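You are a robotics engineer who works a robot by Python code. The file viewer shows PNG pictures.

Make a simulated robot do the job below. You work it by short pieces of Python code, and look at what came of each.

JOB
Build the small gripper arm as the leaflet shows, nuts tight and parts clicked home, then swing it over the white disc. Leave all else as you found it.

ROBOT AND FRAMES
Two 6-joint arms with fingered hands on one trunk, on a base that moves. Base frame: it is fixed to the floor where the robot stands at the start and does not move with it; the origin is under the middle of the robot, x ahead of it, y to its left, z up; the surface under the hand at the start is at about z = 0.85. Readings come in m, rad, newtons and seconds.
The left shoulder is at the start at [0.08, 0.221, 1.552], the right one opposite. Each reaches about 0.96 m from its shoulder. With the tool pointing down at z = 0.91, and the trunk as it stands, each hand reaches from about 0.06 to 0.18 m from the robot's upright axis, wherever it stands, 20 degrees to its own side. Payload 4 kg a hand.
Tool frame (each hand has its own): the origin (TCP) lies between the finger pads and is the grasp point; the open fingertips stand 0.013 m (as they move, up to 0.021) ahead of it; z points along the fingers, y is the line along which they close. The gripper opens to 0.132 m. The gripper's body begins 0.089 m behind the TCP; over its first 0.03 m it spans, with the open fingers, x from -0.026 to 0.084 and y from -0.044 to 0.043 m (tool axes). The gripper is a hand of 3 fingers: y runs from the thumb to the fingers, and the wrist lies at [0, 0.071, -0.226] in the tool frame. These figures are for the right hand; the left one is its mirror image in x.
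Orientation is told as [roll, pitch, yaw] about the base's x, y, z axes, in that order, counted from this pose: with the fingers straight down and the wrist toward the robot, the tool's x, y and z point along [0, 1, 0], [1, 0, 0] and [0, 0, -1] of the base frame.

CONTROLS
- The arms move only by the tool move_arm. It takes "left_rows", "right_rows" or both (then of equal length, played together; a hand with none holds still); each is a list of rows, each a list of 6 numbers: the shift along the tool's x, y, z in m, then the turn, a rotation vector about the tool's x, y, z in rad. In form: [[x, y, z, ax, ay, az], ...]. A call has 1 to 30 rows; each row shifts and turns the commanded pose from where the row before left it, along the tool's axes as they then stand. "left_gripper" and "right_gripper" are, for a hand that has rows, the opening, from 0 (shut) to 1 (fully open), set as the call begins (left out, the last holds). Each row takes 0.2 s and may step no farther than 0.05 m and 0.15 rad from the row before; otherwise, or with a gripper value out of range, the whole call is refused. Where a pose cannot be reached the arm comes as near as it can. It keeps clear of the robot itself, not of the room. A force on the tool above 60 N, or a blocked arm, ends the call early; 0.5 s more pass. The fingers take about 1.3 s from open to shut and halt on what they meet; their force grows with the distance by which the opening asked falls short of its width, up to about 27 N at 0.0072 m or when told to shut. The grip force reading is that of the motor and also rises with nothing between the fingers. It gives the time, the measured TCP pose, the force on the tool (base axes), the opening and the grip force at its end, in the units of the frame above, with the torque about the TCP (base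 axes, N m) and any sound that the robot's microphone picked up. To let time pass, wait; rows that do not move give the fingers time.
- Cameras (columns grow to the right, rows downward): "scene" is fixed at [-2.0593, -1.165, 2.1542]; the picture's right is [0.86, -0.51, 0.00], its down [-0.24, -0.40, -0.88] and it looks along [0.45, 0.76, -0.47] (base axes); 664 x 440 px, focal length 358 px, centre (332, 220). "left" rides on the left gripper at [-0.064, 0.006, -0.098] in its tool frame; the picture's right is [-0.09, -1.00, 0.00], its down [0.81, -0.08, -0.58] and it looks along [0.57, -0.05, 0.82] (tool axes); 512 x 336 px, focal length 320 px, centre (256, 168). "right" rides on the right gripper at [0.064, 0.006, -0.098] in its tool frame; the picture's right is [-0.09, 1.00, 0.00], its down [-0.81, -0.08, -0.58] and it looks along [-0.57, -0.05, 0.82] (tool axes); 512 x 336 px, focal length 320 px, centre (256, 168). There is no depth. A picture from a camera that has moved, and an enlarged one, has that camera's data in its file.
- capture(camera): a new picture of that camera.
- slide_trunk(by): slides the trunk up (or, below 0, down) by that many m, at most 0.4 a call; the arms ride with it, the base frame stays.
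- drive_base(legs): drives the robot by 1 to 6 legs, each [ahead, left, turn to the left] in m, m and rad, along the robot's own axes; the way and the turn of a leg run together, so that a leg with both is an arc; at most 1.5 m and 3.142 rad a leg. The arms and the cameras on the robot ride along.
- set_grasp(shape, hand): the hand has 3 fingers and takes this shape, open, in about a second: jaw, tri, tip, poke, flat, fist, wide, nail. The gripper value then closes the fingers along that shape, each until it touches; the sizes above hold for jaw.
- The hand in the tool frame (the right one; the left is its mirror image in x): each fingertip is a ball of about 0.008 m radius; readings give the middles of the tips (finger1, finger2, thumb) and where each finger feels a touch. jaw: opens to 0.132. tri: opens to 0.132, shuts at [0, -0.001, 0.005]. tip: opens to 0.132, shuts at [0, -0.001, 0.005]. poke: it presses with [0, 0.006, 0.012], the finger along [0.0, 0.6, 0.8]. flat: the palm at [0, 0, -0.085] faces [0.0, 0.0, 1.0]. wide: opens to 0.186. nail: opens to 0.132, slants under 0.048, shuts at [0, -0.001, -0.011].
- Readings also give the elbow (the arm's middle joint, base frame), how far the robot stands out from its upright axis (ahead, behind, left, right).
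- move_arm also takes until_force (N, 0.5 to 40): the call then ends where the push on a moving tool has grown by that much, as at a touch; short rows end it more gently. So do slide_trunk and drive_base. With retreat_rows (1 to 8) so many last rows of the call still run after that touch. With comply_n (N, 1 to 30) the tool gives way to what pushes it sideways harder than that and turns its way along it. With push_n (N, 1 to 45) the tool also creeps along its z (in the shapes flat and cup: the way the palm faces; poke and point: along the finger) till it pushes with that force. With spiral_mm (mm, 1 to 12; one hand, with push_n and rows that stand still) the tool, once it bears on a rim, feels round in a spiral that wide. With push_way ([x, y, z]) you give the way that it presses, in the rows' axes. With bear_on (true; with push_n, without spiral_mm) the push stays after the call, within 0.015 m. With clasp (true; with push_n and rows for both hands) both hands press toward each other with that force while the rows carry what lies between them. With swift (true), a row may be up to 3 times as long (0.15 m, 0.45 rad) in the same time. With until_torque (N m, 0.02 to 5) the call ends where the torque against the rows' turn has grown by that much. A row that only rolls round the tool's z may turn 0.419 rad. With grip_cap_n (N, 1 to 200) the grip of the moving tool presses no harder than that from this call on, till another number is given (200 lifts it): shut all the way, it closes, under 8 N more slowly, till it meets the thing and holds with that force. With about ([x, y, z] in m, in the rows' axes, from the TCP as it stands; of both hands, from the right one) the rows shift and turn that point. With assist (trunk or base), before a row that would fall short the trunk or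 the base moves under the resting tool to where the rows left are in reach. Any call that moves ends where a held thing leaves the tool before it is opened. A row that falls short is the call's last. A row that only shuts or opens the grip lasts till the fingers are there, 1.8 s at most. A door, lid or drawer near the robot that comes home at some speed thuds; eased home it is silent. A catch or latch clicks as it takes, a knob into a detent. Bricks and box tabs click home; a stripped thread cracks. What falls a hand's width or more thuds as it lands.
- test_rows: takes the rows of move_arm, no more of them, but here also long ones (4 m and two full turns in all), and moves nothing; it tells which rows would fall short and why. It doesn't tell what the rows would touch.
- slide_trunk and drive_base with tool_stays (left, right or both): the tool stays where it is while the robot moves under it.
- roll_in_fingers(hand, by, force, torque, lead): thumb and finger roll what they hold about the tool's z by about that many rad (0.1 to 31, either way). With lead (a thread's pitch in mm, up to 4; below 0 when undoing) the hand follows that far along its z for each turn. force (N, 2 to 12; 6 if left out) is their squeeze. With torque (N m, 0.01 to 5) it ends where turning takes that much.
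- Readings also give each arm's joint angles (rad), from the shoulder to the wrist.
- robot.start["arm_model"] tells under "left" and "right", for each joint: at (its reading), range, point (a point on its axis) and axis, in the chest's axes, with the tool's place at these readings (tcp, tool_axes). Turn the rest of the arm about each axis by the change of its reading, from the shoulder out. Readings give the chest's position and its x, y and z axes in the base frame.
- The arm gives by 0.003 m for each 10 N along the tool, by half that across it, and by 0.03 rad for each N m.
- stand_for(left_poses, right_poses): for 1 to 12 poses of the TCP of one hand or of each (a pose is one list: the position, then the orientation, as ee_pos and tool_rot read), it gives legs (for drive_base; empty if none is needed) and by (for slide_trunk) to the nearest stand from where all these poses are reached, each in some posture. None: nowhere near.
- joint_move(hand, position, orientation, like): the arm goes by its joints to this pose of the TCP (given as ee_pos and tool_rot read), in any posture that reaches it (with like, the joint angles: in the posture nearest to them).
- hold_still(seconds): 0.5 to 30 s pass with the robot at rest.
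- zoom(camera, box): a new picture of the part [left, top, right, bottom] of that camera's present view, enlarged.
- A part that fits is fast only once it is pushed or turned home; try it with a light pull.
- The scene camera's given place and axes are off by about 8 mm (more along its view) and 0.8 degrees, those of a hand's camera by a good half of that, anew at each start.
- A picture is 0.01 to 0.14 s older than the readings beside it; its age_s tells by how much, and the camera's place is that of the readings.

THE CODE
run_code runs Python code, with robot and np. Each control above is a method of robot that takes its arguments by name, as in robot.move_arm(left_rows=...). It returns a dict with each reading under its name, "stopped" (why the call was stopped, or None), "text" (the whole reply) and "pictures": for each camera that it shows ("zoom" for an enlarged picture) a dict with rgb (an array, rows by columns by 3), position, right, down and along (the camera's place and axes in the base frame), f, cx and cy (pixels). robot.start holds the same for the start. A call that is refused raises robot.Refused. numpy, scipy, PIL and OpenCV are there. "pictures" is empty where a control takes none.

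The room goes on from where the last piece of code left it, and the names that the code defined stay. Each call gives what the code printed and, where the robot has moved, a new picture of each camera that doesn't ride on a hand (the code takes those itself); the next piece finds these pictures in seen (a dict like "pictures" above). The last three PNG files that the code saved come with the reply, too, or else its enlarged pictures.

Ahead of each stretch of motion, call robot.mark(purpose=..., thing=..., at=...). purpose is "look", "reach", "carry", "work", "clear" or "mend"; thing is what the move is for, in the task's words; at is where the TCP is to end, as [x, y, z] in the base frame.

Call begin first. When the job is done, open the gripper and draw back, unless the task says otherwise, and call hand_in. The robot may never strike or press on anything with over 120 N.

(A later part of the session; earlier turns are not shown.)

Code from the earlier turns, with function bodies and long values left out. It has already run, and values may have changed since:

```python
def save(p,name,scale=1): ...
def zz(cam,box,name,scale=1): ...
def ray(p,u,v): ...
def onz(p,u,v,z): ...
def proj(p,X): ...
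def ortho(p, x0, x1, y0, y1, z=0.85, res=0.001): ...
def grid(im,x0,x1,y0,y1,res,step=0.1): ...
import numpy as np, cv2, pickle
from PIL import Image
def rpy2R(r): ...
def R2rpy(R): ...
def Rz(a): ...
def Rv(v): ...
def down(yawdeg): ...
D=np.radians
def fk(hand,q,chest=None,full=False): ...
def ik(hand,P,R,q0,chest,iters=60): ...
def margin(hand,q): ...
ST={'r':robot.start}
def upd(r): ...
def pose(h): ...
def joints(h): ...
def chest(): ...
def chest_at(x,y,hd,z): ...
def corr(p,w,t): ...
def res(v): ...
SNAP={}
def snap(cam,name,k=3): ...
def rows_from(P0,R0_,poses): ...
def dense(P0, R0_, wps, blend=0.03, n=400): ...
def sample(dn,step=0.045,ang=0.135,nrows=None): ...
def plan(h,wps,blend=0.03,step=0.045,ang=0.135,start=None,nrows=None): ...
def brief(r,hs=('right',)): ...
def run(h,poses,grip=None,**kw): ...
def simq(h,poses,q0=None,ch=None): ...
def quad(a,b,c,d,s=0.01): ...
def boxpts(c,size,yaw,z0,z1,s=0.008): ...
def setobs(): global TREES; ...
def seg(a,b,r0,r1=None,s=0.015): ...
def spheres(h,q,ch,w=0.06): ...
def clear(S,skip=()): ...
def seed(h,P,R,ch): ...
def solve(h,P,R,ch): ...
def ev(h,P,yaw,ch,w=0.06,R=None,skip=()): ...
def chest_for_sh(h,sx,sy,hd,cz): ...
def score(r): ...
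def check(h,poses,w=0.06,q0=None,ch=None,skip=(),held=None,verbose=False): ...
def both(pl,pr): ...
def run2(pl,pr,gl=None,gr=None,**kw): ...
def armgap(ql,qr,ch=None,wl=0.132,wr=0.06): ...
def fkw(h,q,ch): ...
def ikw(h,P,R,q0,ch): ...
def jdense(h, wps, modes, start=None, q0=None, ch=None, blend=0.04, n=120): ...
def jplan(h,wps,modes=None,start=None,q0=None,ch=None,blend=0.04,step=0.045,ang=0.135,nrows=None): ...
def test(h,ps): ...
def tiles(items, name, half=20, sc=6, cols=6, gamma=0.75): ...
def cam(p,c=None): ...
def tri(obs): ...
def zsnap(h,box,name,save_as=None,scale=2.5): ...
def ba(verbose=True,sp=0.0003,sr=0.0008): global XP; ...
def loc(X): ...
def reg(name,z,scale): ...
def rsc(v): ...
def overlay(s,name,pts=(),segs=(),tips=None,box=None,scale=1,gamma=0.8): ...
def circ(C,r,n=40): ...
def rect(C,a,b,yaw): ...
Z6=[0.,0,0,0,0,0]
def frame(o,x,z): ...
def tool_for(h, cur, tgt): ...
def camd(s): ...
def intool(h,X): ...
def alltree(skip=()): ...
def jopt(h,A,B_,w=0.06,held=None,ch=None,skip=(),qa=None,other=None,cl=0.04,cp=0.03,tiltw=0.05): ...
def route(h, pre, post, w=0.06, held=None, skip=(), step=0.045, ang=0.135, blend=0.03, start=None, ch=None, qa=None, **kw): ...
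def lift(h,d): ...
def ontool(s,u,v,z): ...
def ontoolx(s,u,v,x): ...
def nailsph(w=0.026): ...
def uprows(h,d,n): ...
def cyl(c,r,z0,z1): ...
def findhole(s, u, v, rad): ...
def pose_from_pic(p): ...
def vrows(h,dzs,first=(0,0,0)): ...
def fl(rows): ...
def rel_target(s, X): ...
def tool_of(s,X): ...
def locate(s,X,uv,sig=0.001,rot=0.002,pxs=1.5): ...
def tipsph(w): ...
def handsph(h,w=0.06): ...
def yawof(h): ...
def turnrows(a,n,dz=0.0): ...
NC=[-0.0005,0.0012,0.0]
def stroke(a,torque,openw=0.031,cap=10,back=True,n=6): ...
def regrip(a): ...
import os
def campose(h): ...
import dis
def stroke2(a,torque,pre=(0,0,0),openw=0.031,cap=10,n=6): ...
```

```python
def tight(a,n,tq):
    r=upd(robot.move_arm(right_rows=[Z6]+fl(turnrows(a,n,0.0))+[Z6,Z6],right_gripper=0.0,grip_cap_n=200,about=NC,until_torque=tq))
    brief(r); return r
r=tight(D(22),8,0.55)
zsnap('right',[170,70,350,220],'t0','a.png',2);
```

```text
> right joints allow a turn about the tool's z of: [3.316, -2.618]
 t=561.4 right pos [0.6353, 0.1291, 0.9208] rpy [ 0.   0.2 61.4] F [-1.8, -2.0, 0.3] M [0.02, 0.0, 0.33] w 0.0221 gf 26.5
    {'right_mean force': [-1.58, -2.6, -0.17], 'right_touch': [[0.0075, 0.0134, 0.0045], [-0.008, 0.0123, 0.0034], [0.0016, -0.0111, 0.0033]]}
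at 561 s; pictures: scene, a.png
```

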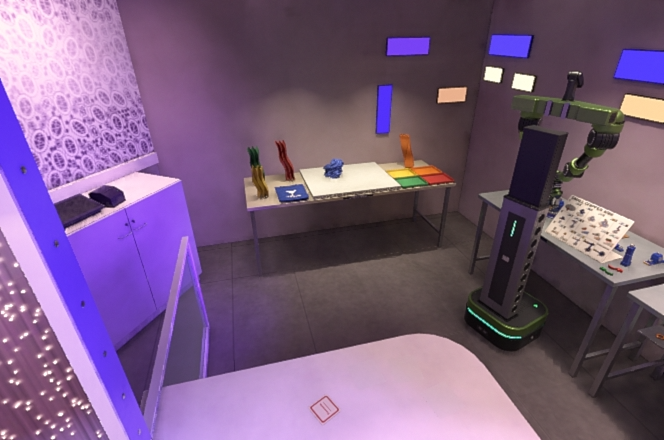

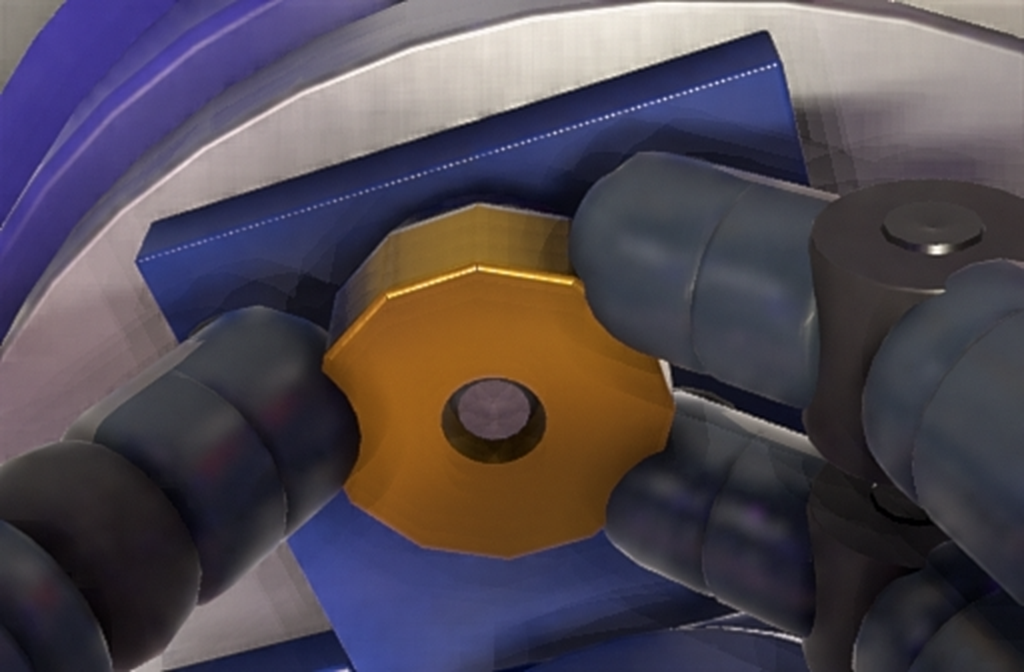

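```python
r=upd(robot.move_arm(right_rows=[Z6]+fl(turnrows(-D(31),4,0.0)),right_gripper=0.031/0.132,about=NC)); brief(r)
r=upd(robot.move_arm(right_rows=[Z6]+fl(turnrows(D(22),7,0.0))+[Z6,Z6],right_gripper=0.0,grip_cap_n=200,about=NC,until_torque=0.65)); brief(r)
zsnap('right',[170,70,350,220],'t0','a.png',2);
```

```text
> right joints allow a turn about the tool's z of: [3.84, -2.094]
 t=563.6 right pos [0.6344, 0.1282, 0.9207] rpy [-0.1  0.5 91.8] F [-0.1, 0.0, 0.3] M [-0.02, 0.03, 0.01] w 0.0313 gf 0.1
  > right joints allow a turn about the tool's z of: [3.491, -2.443]
 t=566.3 right pos [0.6326, 0.1287, 0.9206] rpy [ 0.1  0.3 70.6] F [-4.2, 1.0, 0.3] M [0.08, -0.01, 0.3] w 0.0233 gf 26.8
    {'right_mean force': [-3.73, 0.85, 0.2], 'right_touch': [[0.0082, 0.0102, 0.0045], [-0.0086, 0.0146, 0.0049], [-0.0006, -0.0116, 0.002]]}
at 566 s; pictures: scene, a.png
```

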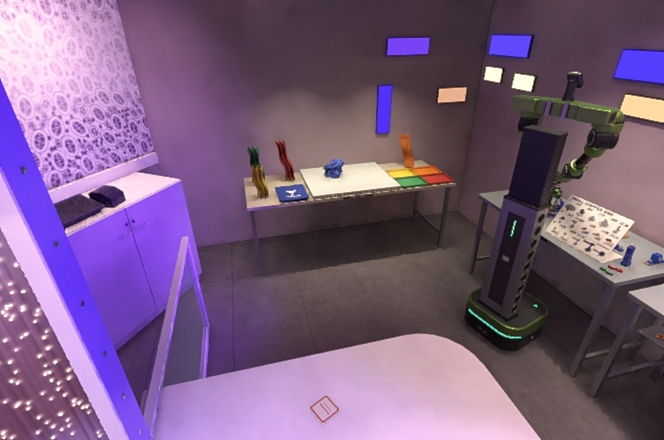

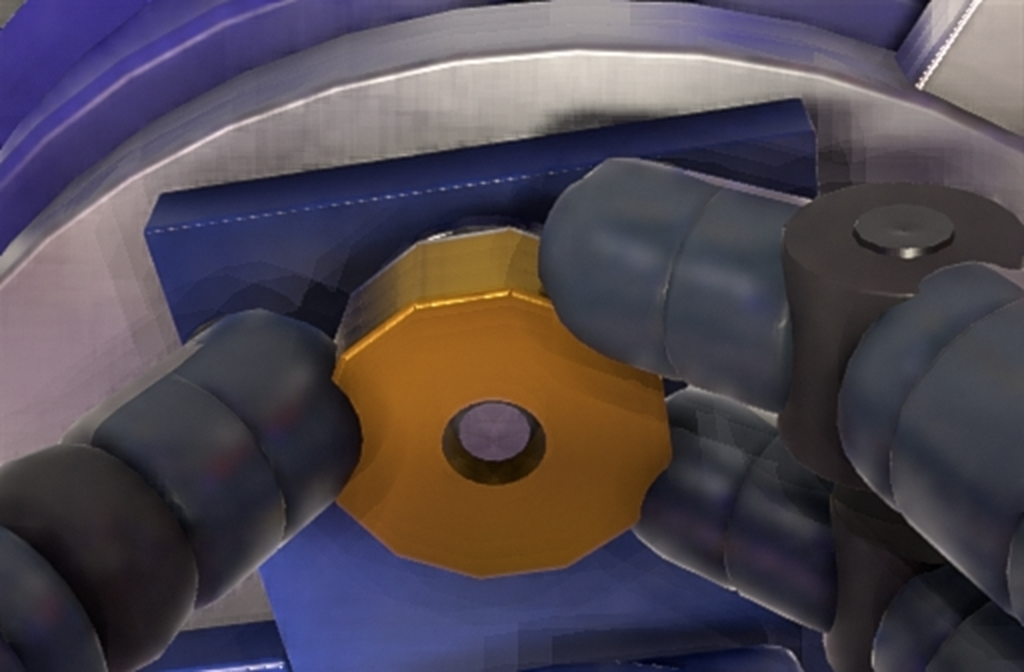

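```python
def vang(yaw,c,vs,z=0.001):
    C=ontool('t0',*c,z); out=[]
    for v in vs:
        d=down(yaw)@(ontool('t0',*v,z)-C); out.append((np.degrees(np.arctan2(d[1],d[0]))%30,np.linalg.norm(d)))
    return np.round(C,4),np.round(out,4).tolist()
print('seat ',vang(82.6,(489,414),[(482,262),(386,286),(322,348),(497,554),(670,407)]))
print('after1',vang(61.4,(494,421),[(478,266),(385,296),(325,358),(510,557),(674,405)]))
print('after2',vang(70.6,(494,442),[(510,293),(415,305),(340,358),(483,577),(403,556)]))
print(ST['r']['right_fingertips'])
```

```text
seat  (array([-0.0007,  0.0011,  0.001 ]), [[19.2121, 0.0143], [20.653, 0.0146], [21.6131, 0.0149], [19.7347, 0.0152], [19.9803, 0.015]])
after1 (array([-0.0015,  0.0015,  0.001 ]), [[0.7999, 0.0147], [1.5962, 0.0147], [1.6451, 0.015], [1.4728, 0.0149], [2.2731, 0.015]])
after2 (array([-0.0036,  0.0013,  0.001 ]), [[0.1718, 0.0145], [0.28, 0.0147], [1.3729, 0.015], [1.3697, 0.0151], [2.2381, 0.015]])
[[0.0125, 0.0143, 0.004], [-0.0119, 0.0194, 0.0052], [-0.0001, -0.0174, 0.0015]]
at 566 s; pictures: none, as the robot has not moved
```

```python
r=upd(robot.move_arm(right_rows=[Z6,[-0.0025,0,0.002,0,0,0]]+fl(turnrows(-D(28),4,0.0)),right_gripper=0.031/0.132,about=NC)); brief(r)
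zsnap('right',[170,70,350,220],'t0','a.png',2);
```

```text
> right joints allow a turn about the tool's z of: [4.014, -1.92]
 t=569.6 right pos [0.6367, 0.1262, 0.9186] rpy [ 0.3  0.3 97.6] F [-0.2, 1.4, 0.9] M [0.01, 0.01, -0.02] w 0.0295 gf 0.1
    {'right_touch': [[0.0106, 0.0141, 0.0043], None, None]}
at 570 s; pictures: scene, a.png
```

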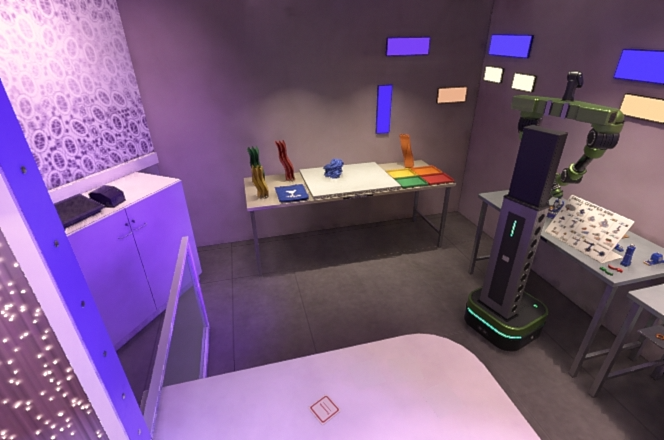

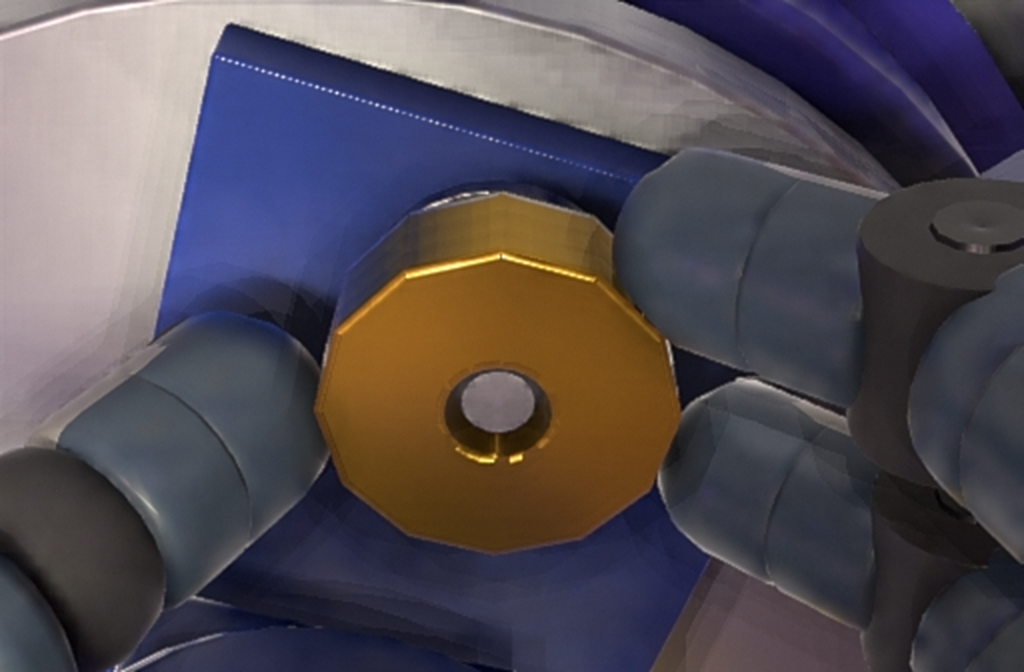

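```python
zt=-0.0015
print(vang(97.6,(498,410),[(501,255),(406,273),(337,331),(497,554),(681,412)],z=zt))
C=ontool('t0',498,410,zt); d=[float(C[0]+0.0002),float(C[1]-0.0012),0]
print(d)
r=brief(robot.move_arm(right_rows=[d+[0,0,0],Z6,Z6],right_gripper=0.0,grip_cap_n=200))
print(r['right_fingertips'])
for k in range(3):
    r=brief(robot.move_arm(right_rows=fl(turnrows(D(9),3,0.0))+[Z6,Z6],about=NC))
    if r['right_moment'][2]>0.55: break
zsnap('right',[170,70,350,220],'t0','a.png',2);
```

```text
(array([ 0.0013,  0.0021, -0.0015]), [[1.337, 0.0141], [1.2548, 0.0144], [1.5443, 0.0146], [1.9237, 0.0152], [1.5312, 0.0148]])
[0.0015143107540702499, 0.0008895725667962494, 0]
  > right joints allow a turn about the tool's z of: [4.014, -2.094]
 t=570.9 right pos [0.6345, 0.1265, 0.9176] rpy [ 0.2  0.3 97.7] F [3.6, -0.7, 0.8] M [0.05, -0.01, 0.06] w 0.0248 gf 27.2
    {'right_mean force': [2.07, -0.88, 0.01], 'right_touch': [[0.009, 0.0136, 0.0038], [-0.0087, 0.0128, 0.0054], [0.0023, -0.0133, 0.003]]}
[[0.0117, 0.0193, 0.0038], [-0.0115, 0.0183, 0.0056], [0.0001, -0.0182, 0.003]]
  > right joints allow a turn about the tool's z of: [3.84, -2.094]
 t=572.0 right pos [0.634, 0.1262, 0.9176] rpy [ 0.2  0.1 89.5] F [0.4, -2.1, 0.1] M [0.06, 0.0, 0.25] w 0.0243 gf 26.7
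    {'right_mean force': [0.9, -2.18, 0.43], 'right_touch': [[0.0098, 0.0145, 0.0038], [-0.0097, 0.0135, 0.0053], [0.0002, -0.0123, 0.0035]]}
  > right joints allow a turn about the tool's z of: [3.665, -2.269]
 t=573.1 right pos [0.6327, 0.1275, 0.918] rpy [ 0.   0.2 80.6] F [-3.5, 0.4, 0.4] M [0.03, 0.0, 0.2] w 0.0239 gf 27.5
    {'right_mean force': [-4.2, -0.56, 0.22], 'right_touch': [[0.0096, 0.0116, 0.004], [-0.0095, 0.0139, 0.0051], [-0.0008, -0.0118, 0.0021]]}
  > right joints allow a turn about the tool's z of: [3.491, -2.443]
 t=574.3 right pos [0.6317, 0.1279, 0.919] rpy [ 0.1  0.2 71.7] F [-5.7, -0.4, 0.3] M [0.02, 0.02, 0.31] w 0.0234 gf 27.3
    {'right_mean force': [-5.83, -0.31, -0.43], 'right_touch': [[0.0077, 0.0102, 0.0032], [-0.0096, 0.0153, 0.0046], [-0.0014, -0.0121, 0.0024]]}
at 574 s; pictures: scene, a.png
```

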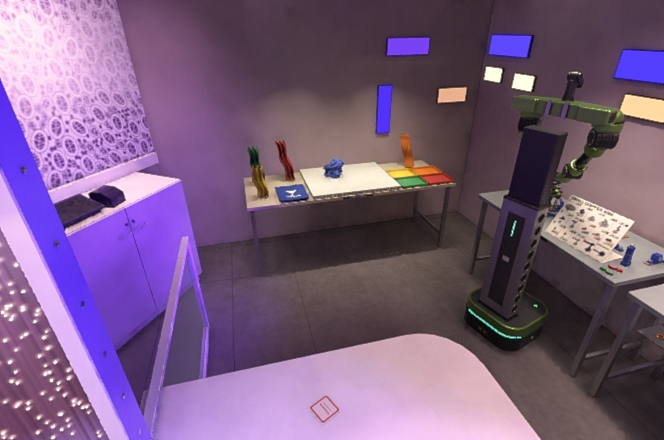

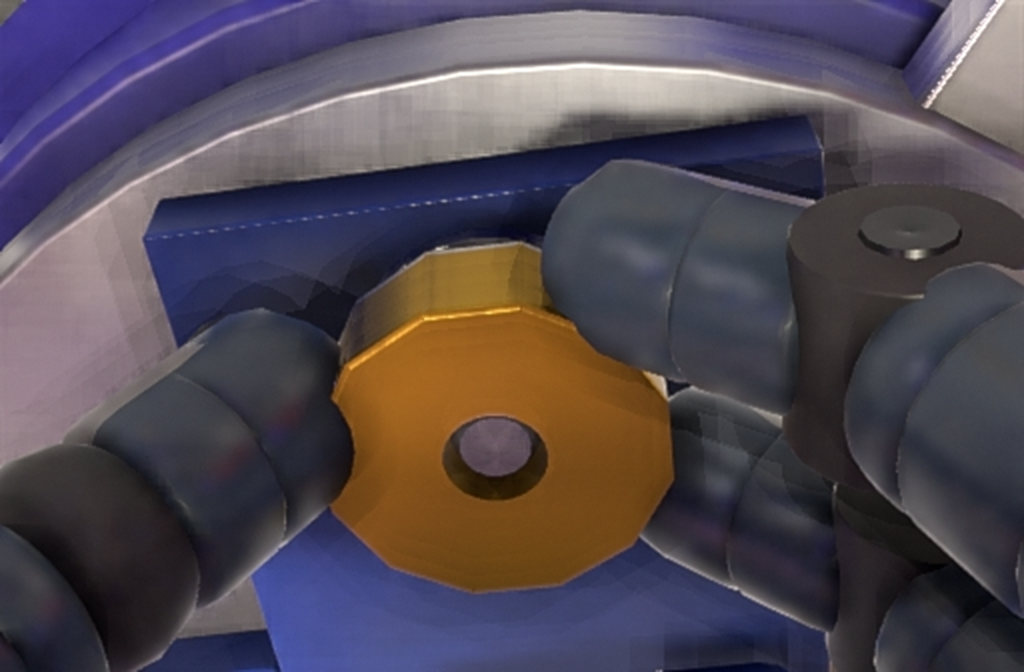

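```python
print(vang(71.7,(495,457),[(520,309),(425,317),(343,368),(474,592),(564,586)],z=-0.001))
rows=[[-0.0006,0,0,0,0,float(D(2))] for _ in range(6)]+[Z6,Z6]
r=brief(robot.move_arm(right_rows=rows,about=[-0.003,0.0013,0],until_torque=0.35))
print(r['right_fingertips'])
zsnap('right',[170,70,350,220],'t0','a.png',2);
```

```text
(array([-0.0037,  0.0014, -0.001 ]), [[28.5318, 0.0144], [28.2536, 0.0146], [0.367, 0.015], [29.1384, 0.0151], [29.628, 0.0155]])
  > right joints allow a turn about the tool's z of: [3.316, -2.618]
 t=576.1 right pos [0.6323, 0.1283, 0.9178] rpy [ 0.2  0.5 59.8] F [-10.3, 0.3, 0.7] M [0.05, 0.03, 0.38] w 0.0238 gf 26.8
    {'right_mean force': [-9.9, 1.98, -0.32], 'right_touch': [[0.0077, 0.0128, 0.004], [-0.0086, 0.0156, 0.0052], [-0.0008, -0.0127, 0.0021]]}
[[0.0114, 0.0154, 0.0044], [-0.0123, 0.0176, 0.006], [0.0002, -0.0176, 0.0023]]
at 576 s; pictures: scene, a.png
```

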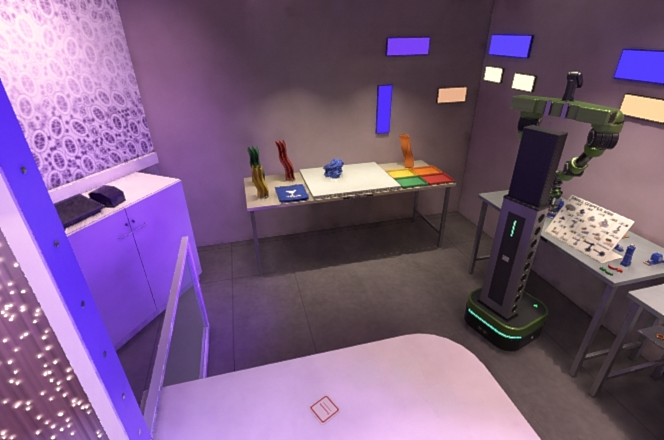

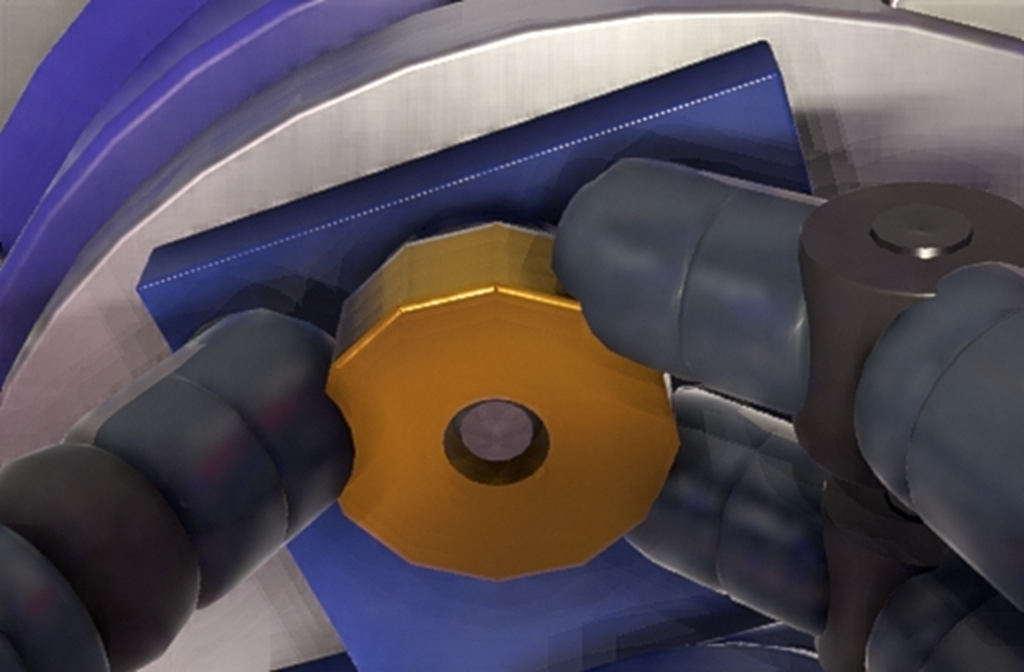

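```python
print(vang(59.8,(497,442),[(497,288),(401,308),(334,363),(498,580),(680,442)],z=-0.001))
r=brief(robot.move_arm(right_rows=[Z6,[0.0008,0,0,0,0,0]]+fl(turnrows(-D(42),5,0.0)),right_gripper=0.032/0.132,about=NC))
zsnap('right',[170,70,350,220],'t0','a.png',2);
```

```text
(array([-0.0022,  0.0017, -0.001 ]), [[24.4263, 0.0146], [24.6407, 0.0148], [23.6561, 0.0151], [24.7635, 0.0151], [24.4988, 0.0151]])
  > right joints allow a turn about the tool's z of: [4.014, -1.92]
 t=579.6 right pos [0.6385, 0.1287, 0.9189] rpy [ -0.1   0.4 101. ] F [0.5, 1.9, -0.6] M [0.02, 0.0, -0.04] w 0.0316 gf 0.1
    {'right_touch': [[0.0109, 0.0144, 0.0042], None, None]}
at 580 s; pictures: scene, a.png
```

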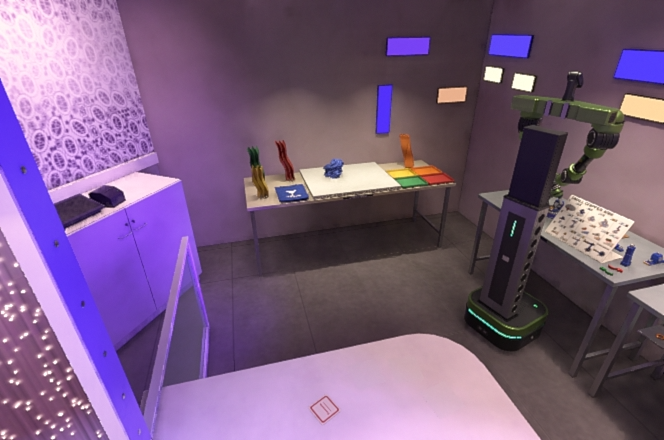

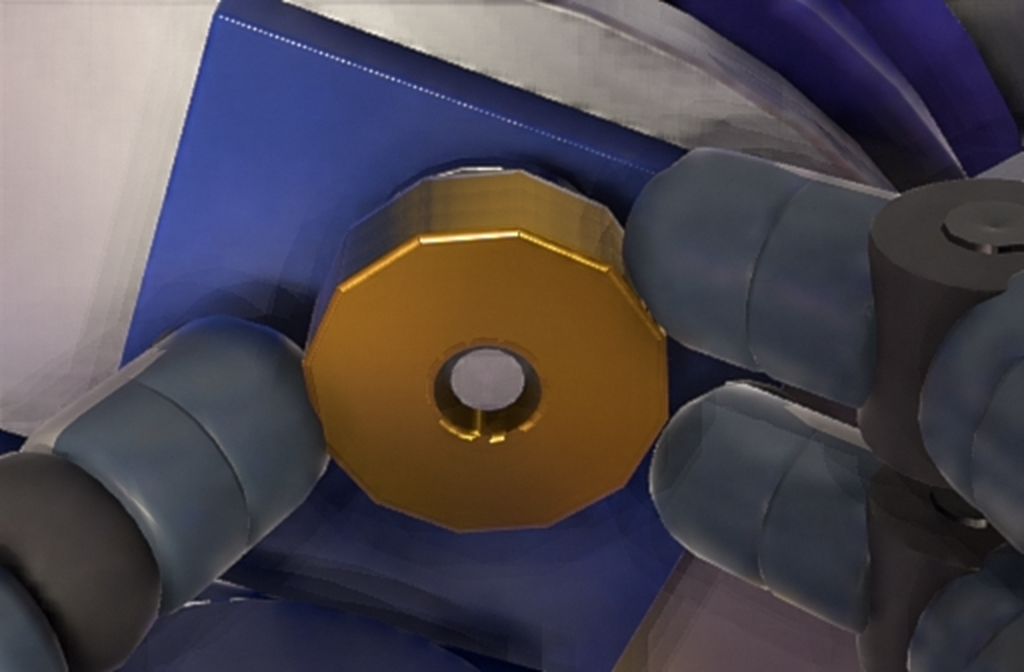

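```python
C=ontool('t0',487,386,-0.001); print(C)
rows=[Z6]+[[-0.0003,0,0,0,0,float(D(4))] for _ in range(10)]+[Z6,Z6]
r=brief(robot.move_arm(right_rows=rows,right_gripper=0.0,grip_cap_n=200,about=[float(C[0]),0.0012,0],until_torque=0.65))
print(r['right_fingertips'])
zsnap('right',[170,70,350,220],'t0','a.png',2);
```

```text
[ 0.0034  0.0014 -0.001 ]
  > right joints allow a turn about the tool's z of: [3.316, -2.618]
 t=584.0 right pos [0.6412, 0.1234, 0.9179] rpy [ 0.1  0.2 61.6] F [1.2, -3.8, 0.2] M [0.05, 0.0, 0.38] w 0.0217 gf 27.4
    {'right_mean force': [0.39, -3.47, -0.36], 'right_touch': [[0.0099, 0.0171, 0.0039], [-0.0057, 0.0067, 0.0027], [0.003, -0.0106, 0.0024]]}
[[0.0119, 0.022, 0.0042], [-0.0114, 0.0093, 0.0036], [-0.0003, -0.0155, 0.0015]]
at 584 s; pictures: scene, a.png
```

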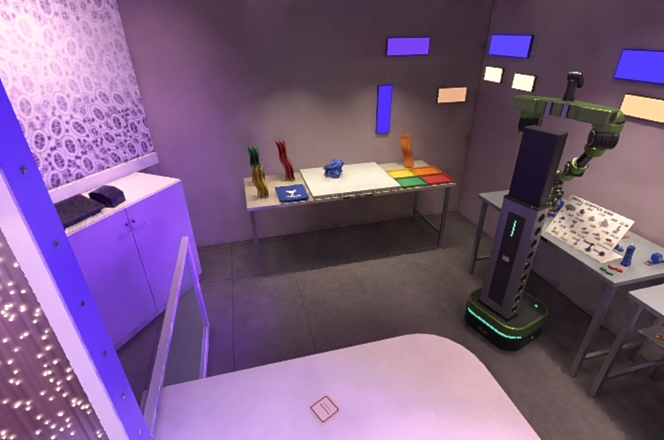

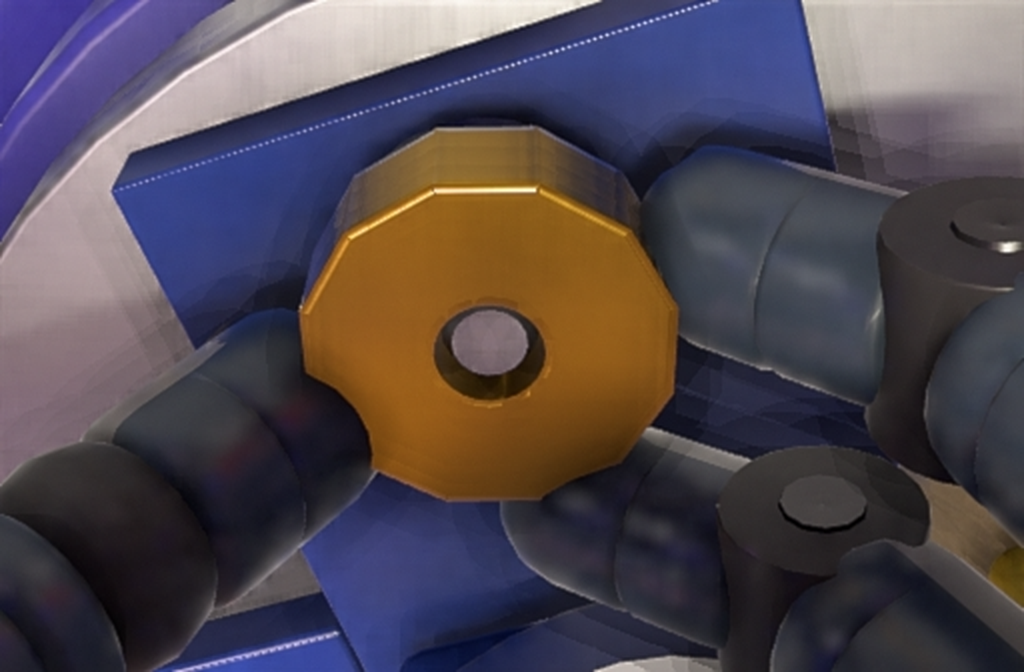

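```python
print(vang(61.6,(490,352),[(435,191),(538,191),(349,237),(628,232),(446,501),(301,311),(677,311)],z=-0.0015))
print(vang(101,(487,386),[(420,238),(520,235),(339,290),(608,270),(462,532),(549,526)],z=-0.001))
snap('left','L6');
```

```text
(array([ 0.0069,  0.002 , -0.0015]), [[12.2512, 0.0144], [11.8742, 0.0143], [12.3213, 0.0146], [11.8597, 0.0147], [12.0036, 0.0154], [11.9326, 0.0151], [10.7498, 0.0149]])
(array([ 0.0034,  0.0014, -0.001 ]), [[26.1382, 0.0142], [25.0604, 0.0138], [27.7382, 0.0144], [24.4627, 0.0141], [27.2617, 0.0153], [25.7235, 0.0154]])
at 584 s; pictures: L6.png
```

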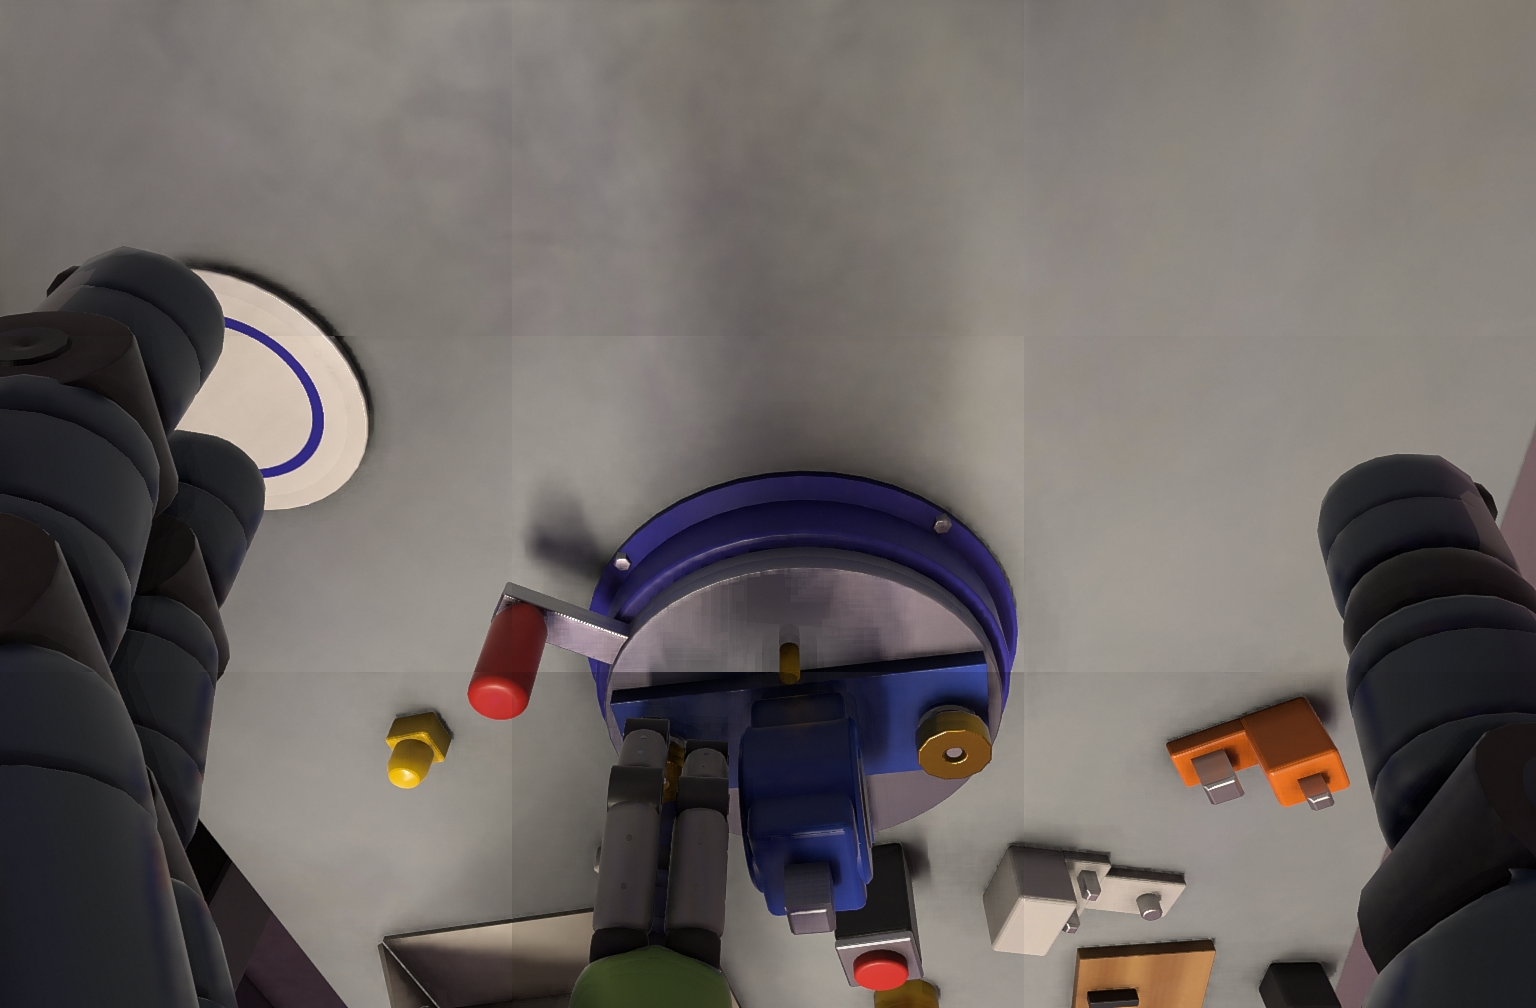

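```python
for k in ('R0','L0','SL'): 
    print(k,SNAP[k]['rgb'].shape); Image.fromarray(SNAP[k]['rgb']).save({'R0':'a.png','L0':'b.png','SL':'c.png'}[k])
print(sorted(os.listdir('pics'))[:60])
```

```text
R0 (1008, 1536, 3)
L0 (1008, 1536, 3)
SL (880, 1328, 3)
['000_left.json', '000_left.png', '000_right.json', '000_right.png', '000_scene.json', '000_scene.png', '001_scene.json', '001_scene.png', '002_zoom.json', '002_zoom.png', '003_left.json', '003_left.png', '004_right.json', '004_right.png', '005_zoom.json', '005_zoom.png', '006_zoom.json', '006_zoom.png', '007_zoom.json', '007_zoom.png', '008_zoom.json', '008_zoom.png', '009_zoom.json', '009_zoom.png', '010_zoom.json', '010_zoom.png', '011_zoom.json', '011_zoom.png', '012_zoom.json', '012_zoom.png', '013_zoom.json', '013_zoom.png', '014_zoom.json', '014_zoom.png', '015_zoom.json', '015_zoom.png', '016_zoom.json', '016_zoom.png', '017_zoom.json', '017_zoom.png', '018_zoom.json', '018_zoom.png', '019_zoom.json', '019_zoom.png', '020_zoom.json', '020_zoom.png', '021_zoom.json', '021_zoom.png', '022_zoom.json', '022_zoom.png', '023_zoom.json', '023_zoom.png', '024_zoom.json', '024_zoom.png', '025_zoom.json', '025_zoom.png', '026_left.json', '026_left.png', '027_right.json', '027_right.png']
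at 584 s; pictures: a.png, b.png, c.png
```

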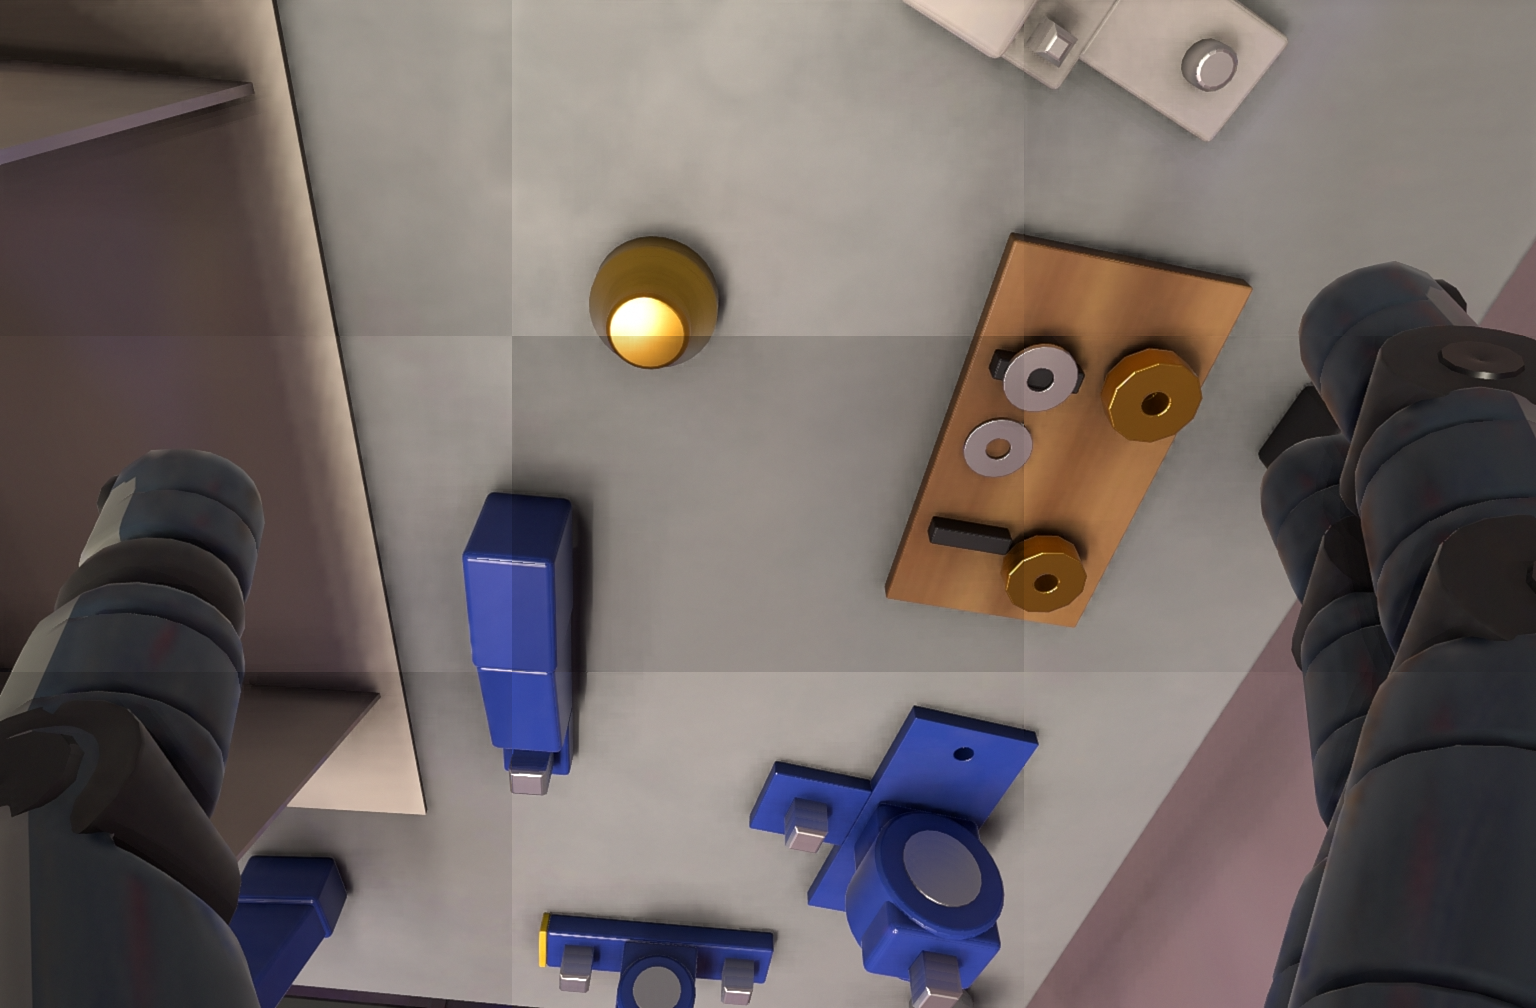

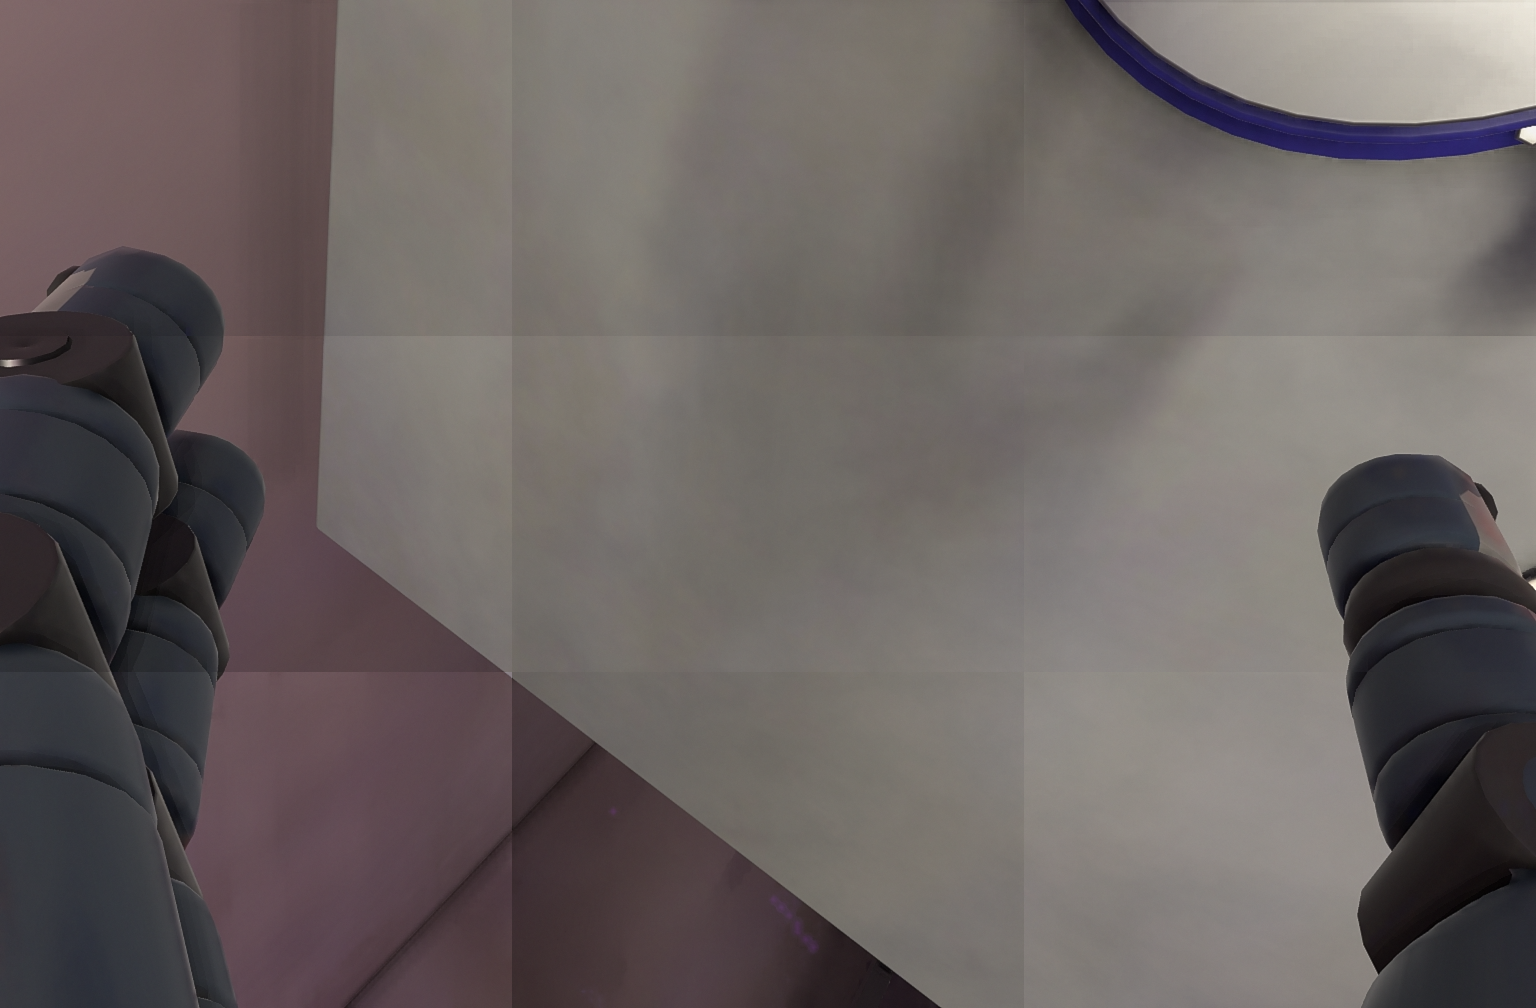

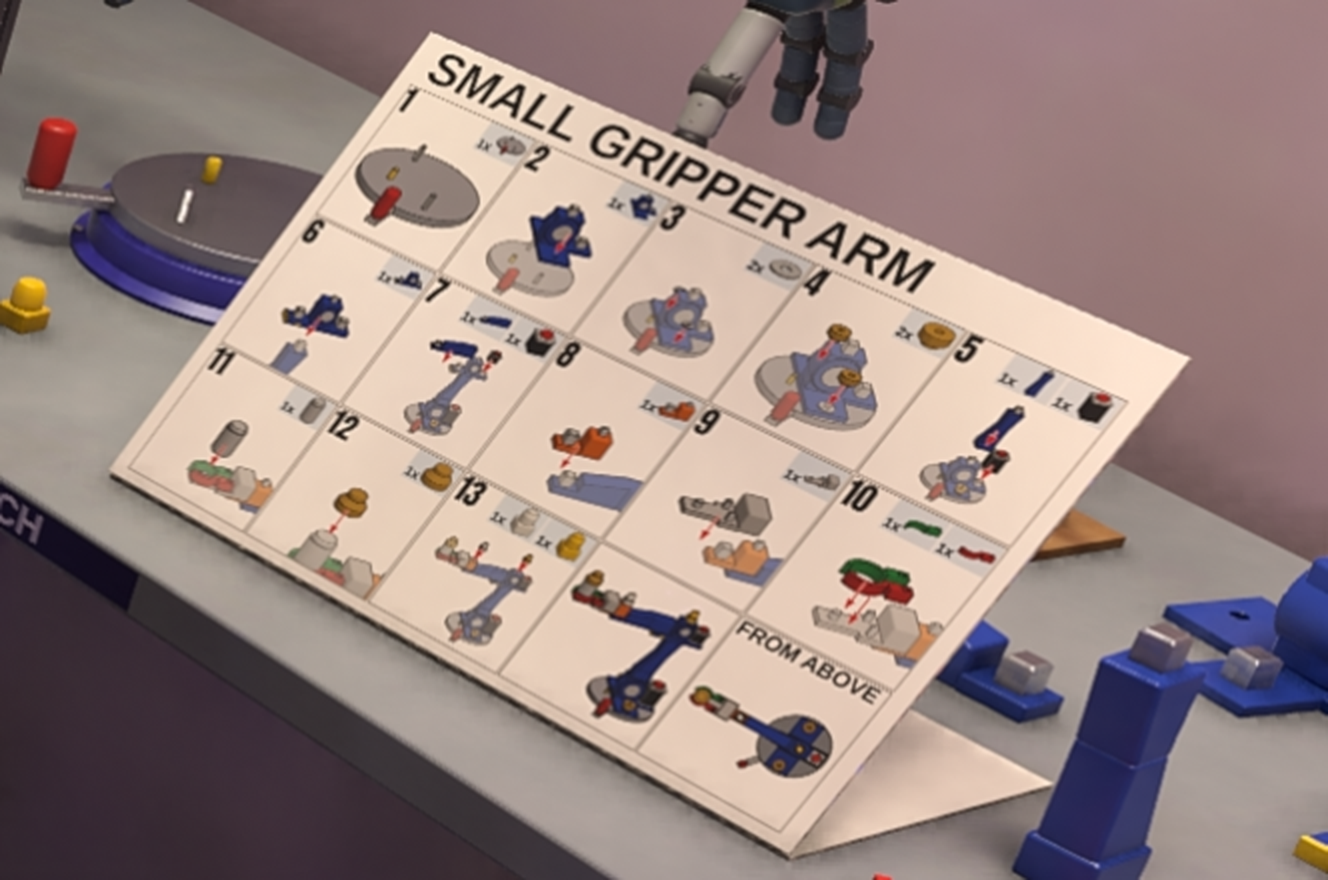

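```python
p=SNAP['SL']; print(p['f'],p['cx'],p['cy'])
def sc2base(p,u,v): return ((u-p['cx'])*358/p['f']+332,(v-p['cy'])*358/p['f']+220)
print(sc2base(p,0,0),sc2base(p,1328,880))
c=[sc2base(p,*uv) for uv in [(428,33),(1190,358),(790,856),(110,473)]]; print(c)
# rectified leaflet from several zooms
z=robot.zoom(camera='scene',box=[545,190,640,265])['pictures']['zoom']; print(z['f']/358,z['rgb'].shape)
src=np.float32([((u-332)*z['f']/358+z['cx'],(v-220)*z['f']/358+z['cy']) for u,v in c])
Hh=cv2.getPerspectiveTransform(src,np.float32([[0,0],[1500,0],[1500,1060],[0,1060]]))
Image.fromarray(cv2.warpPerspective(z['rgb'],Hh,(1500,1060),flags=cv2.INTER_LANCZOS4)).save('a.png')
Image.fromarray(SNAP['Su']['rgb']).save('b.png')
Image.fromarray(SNAP['R2']['rgb']).save('c.png')
```

```text
4309.6 -2458.2 337.6
(536.2035455726749, 191.9554483014665) (646.5209764247261, 265.0573603118619)
[(571.7576573231854, 194.69677000185632), (635.0572674958232, 221.69463523296827), (601.8291256729162, 263.0636718024875), (545.3412845739743, 231.247726007054)]
5.858379888268157 (440, 664, 3)
at 584 s; pictures: a.png, b.png, c.png
```

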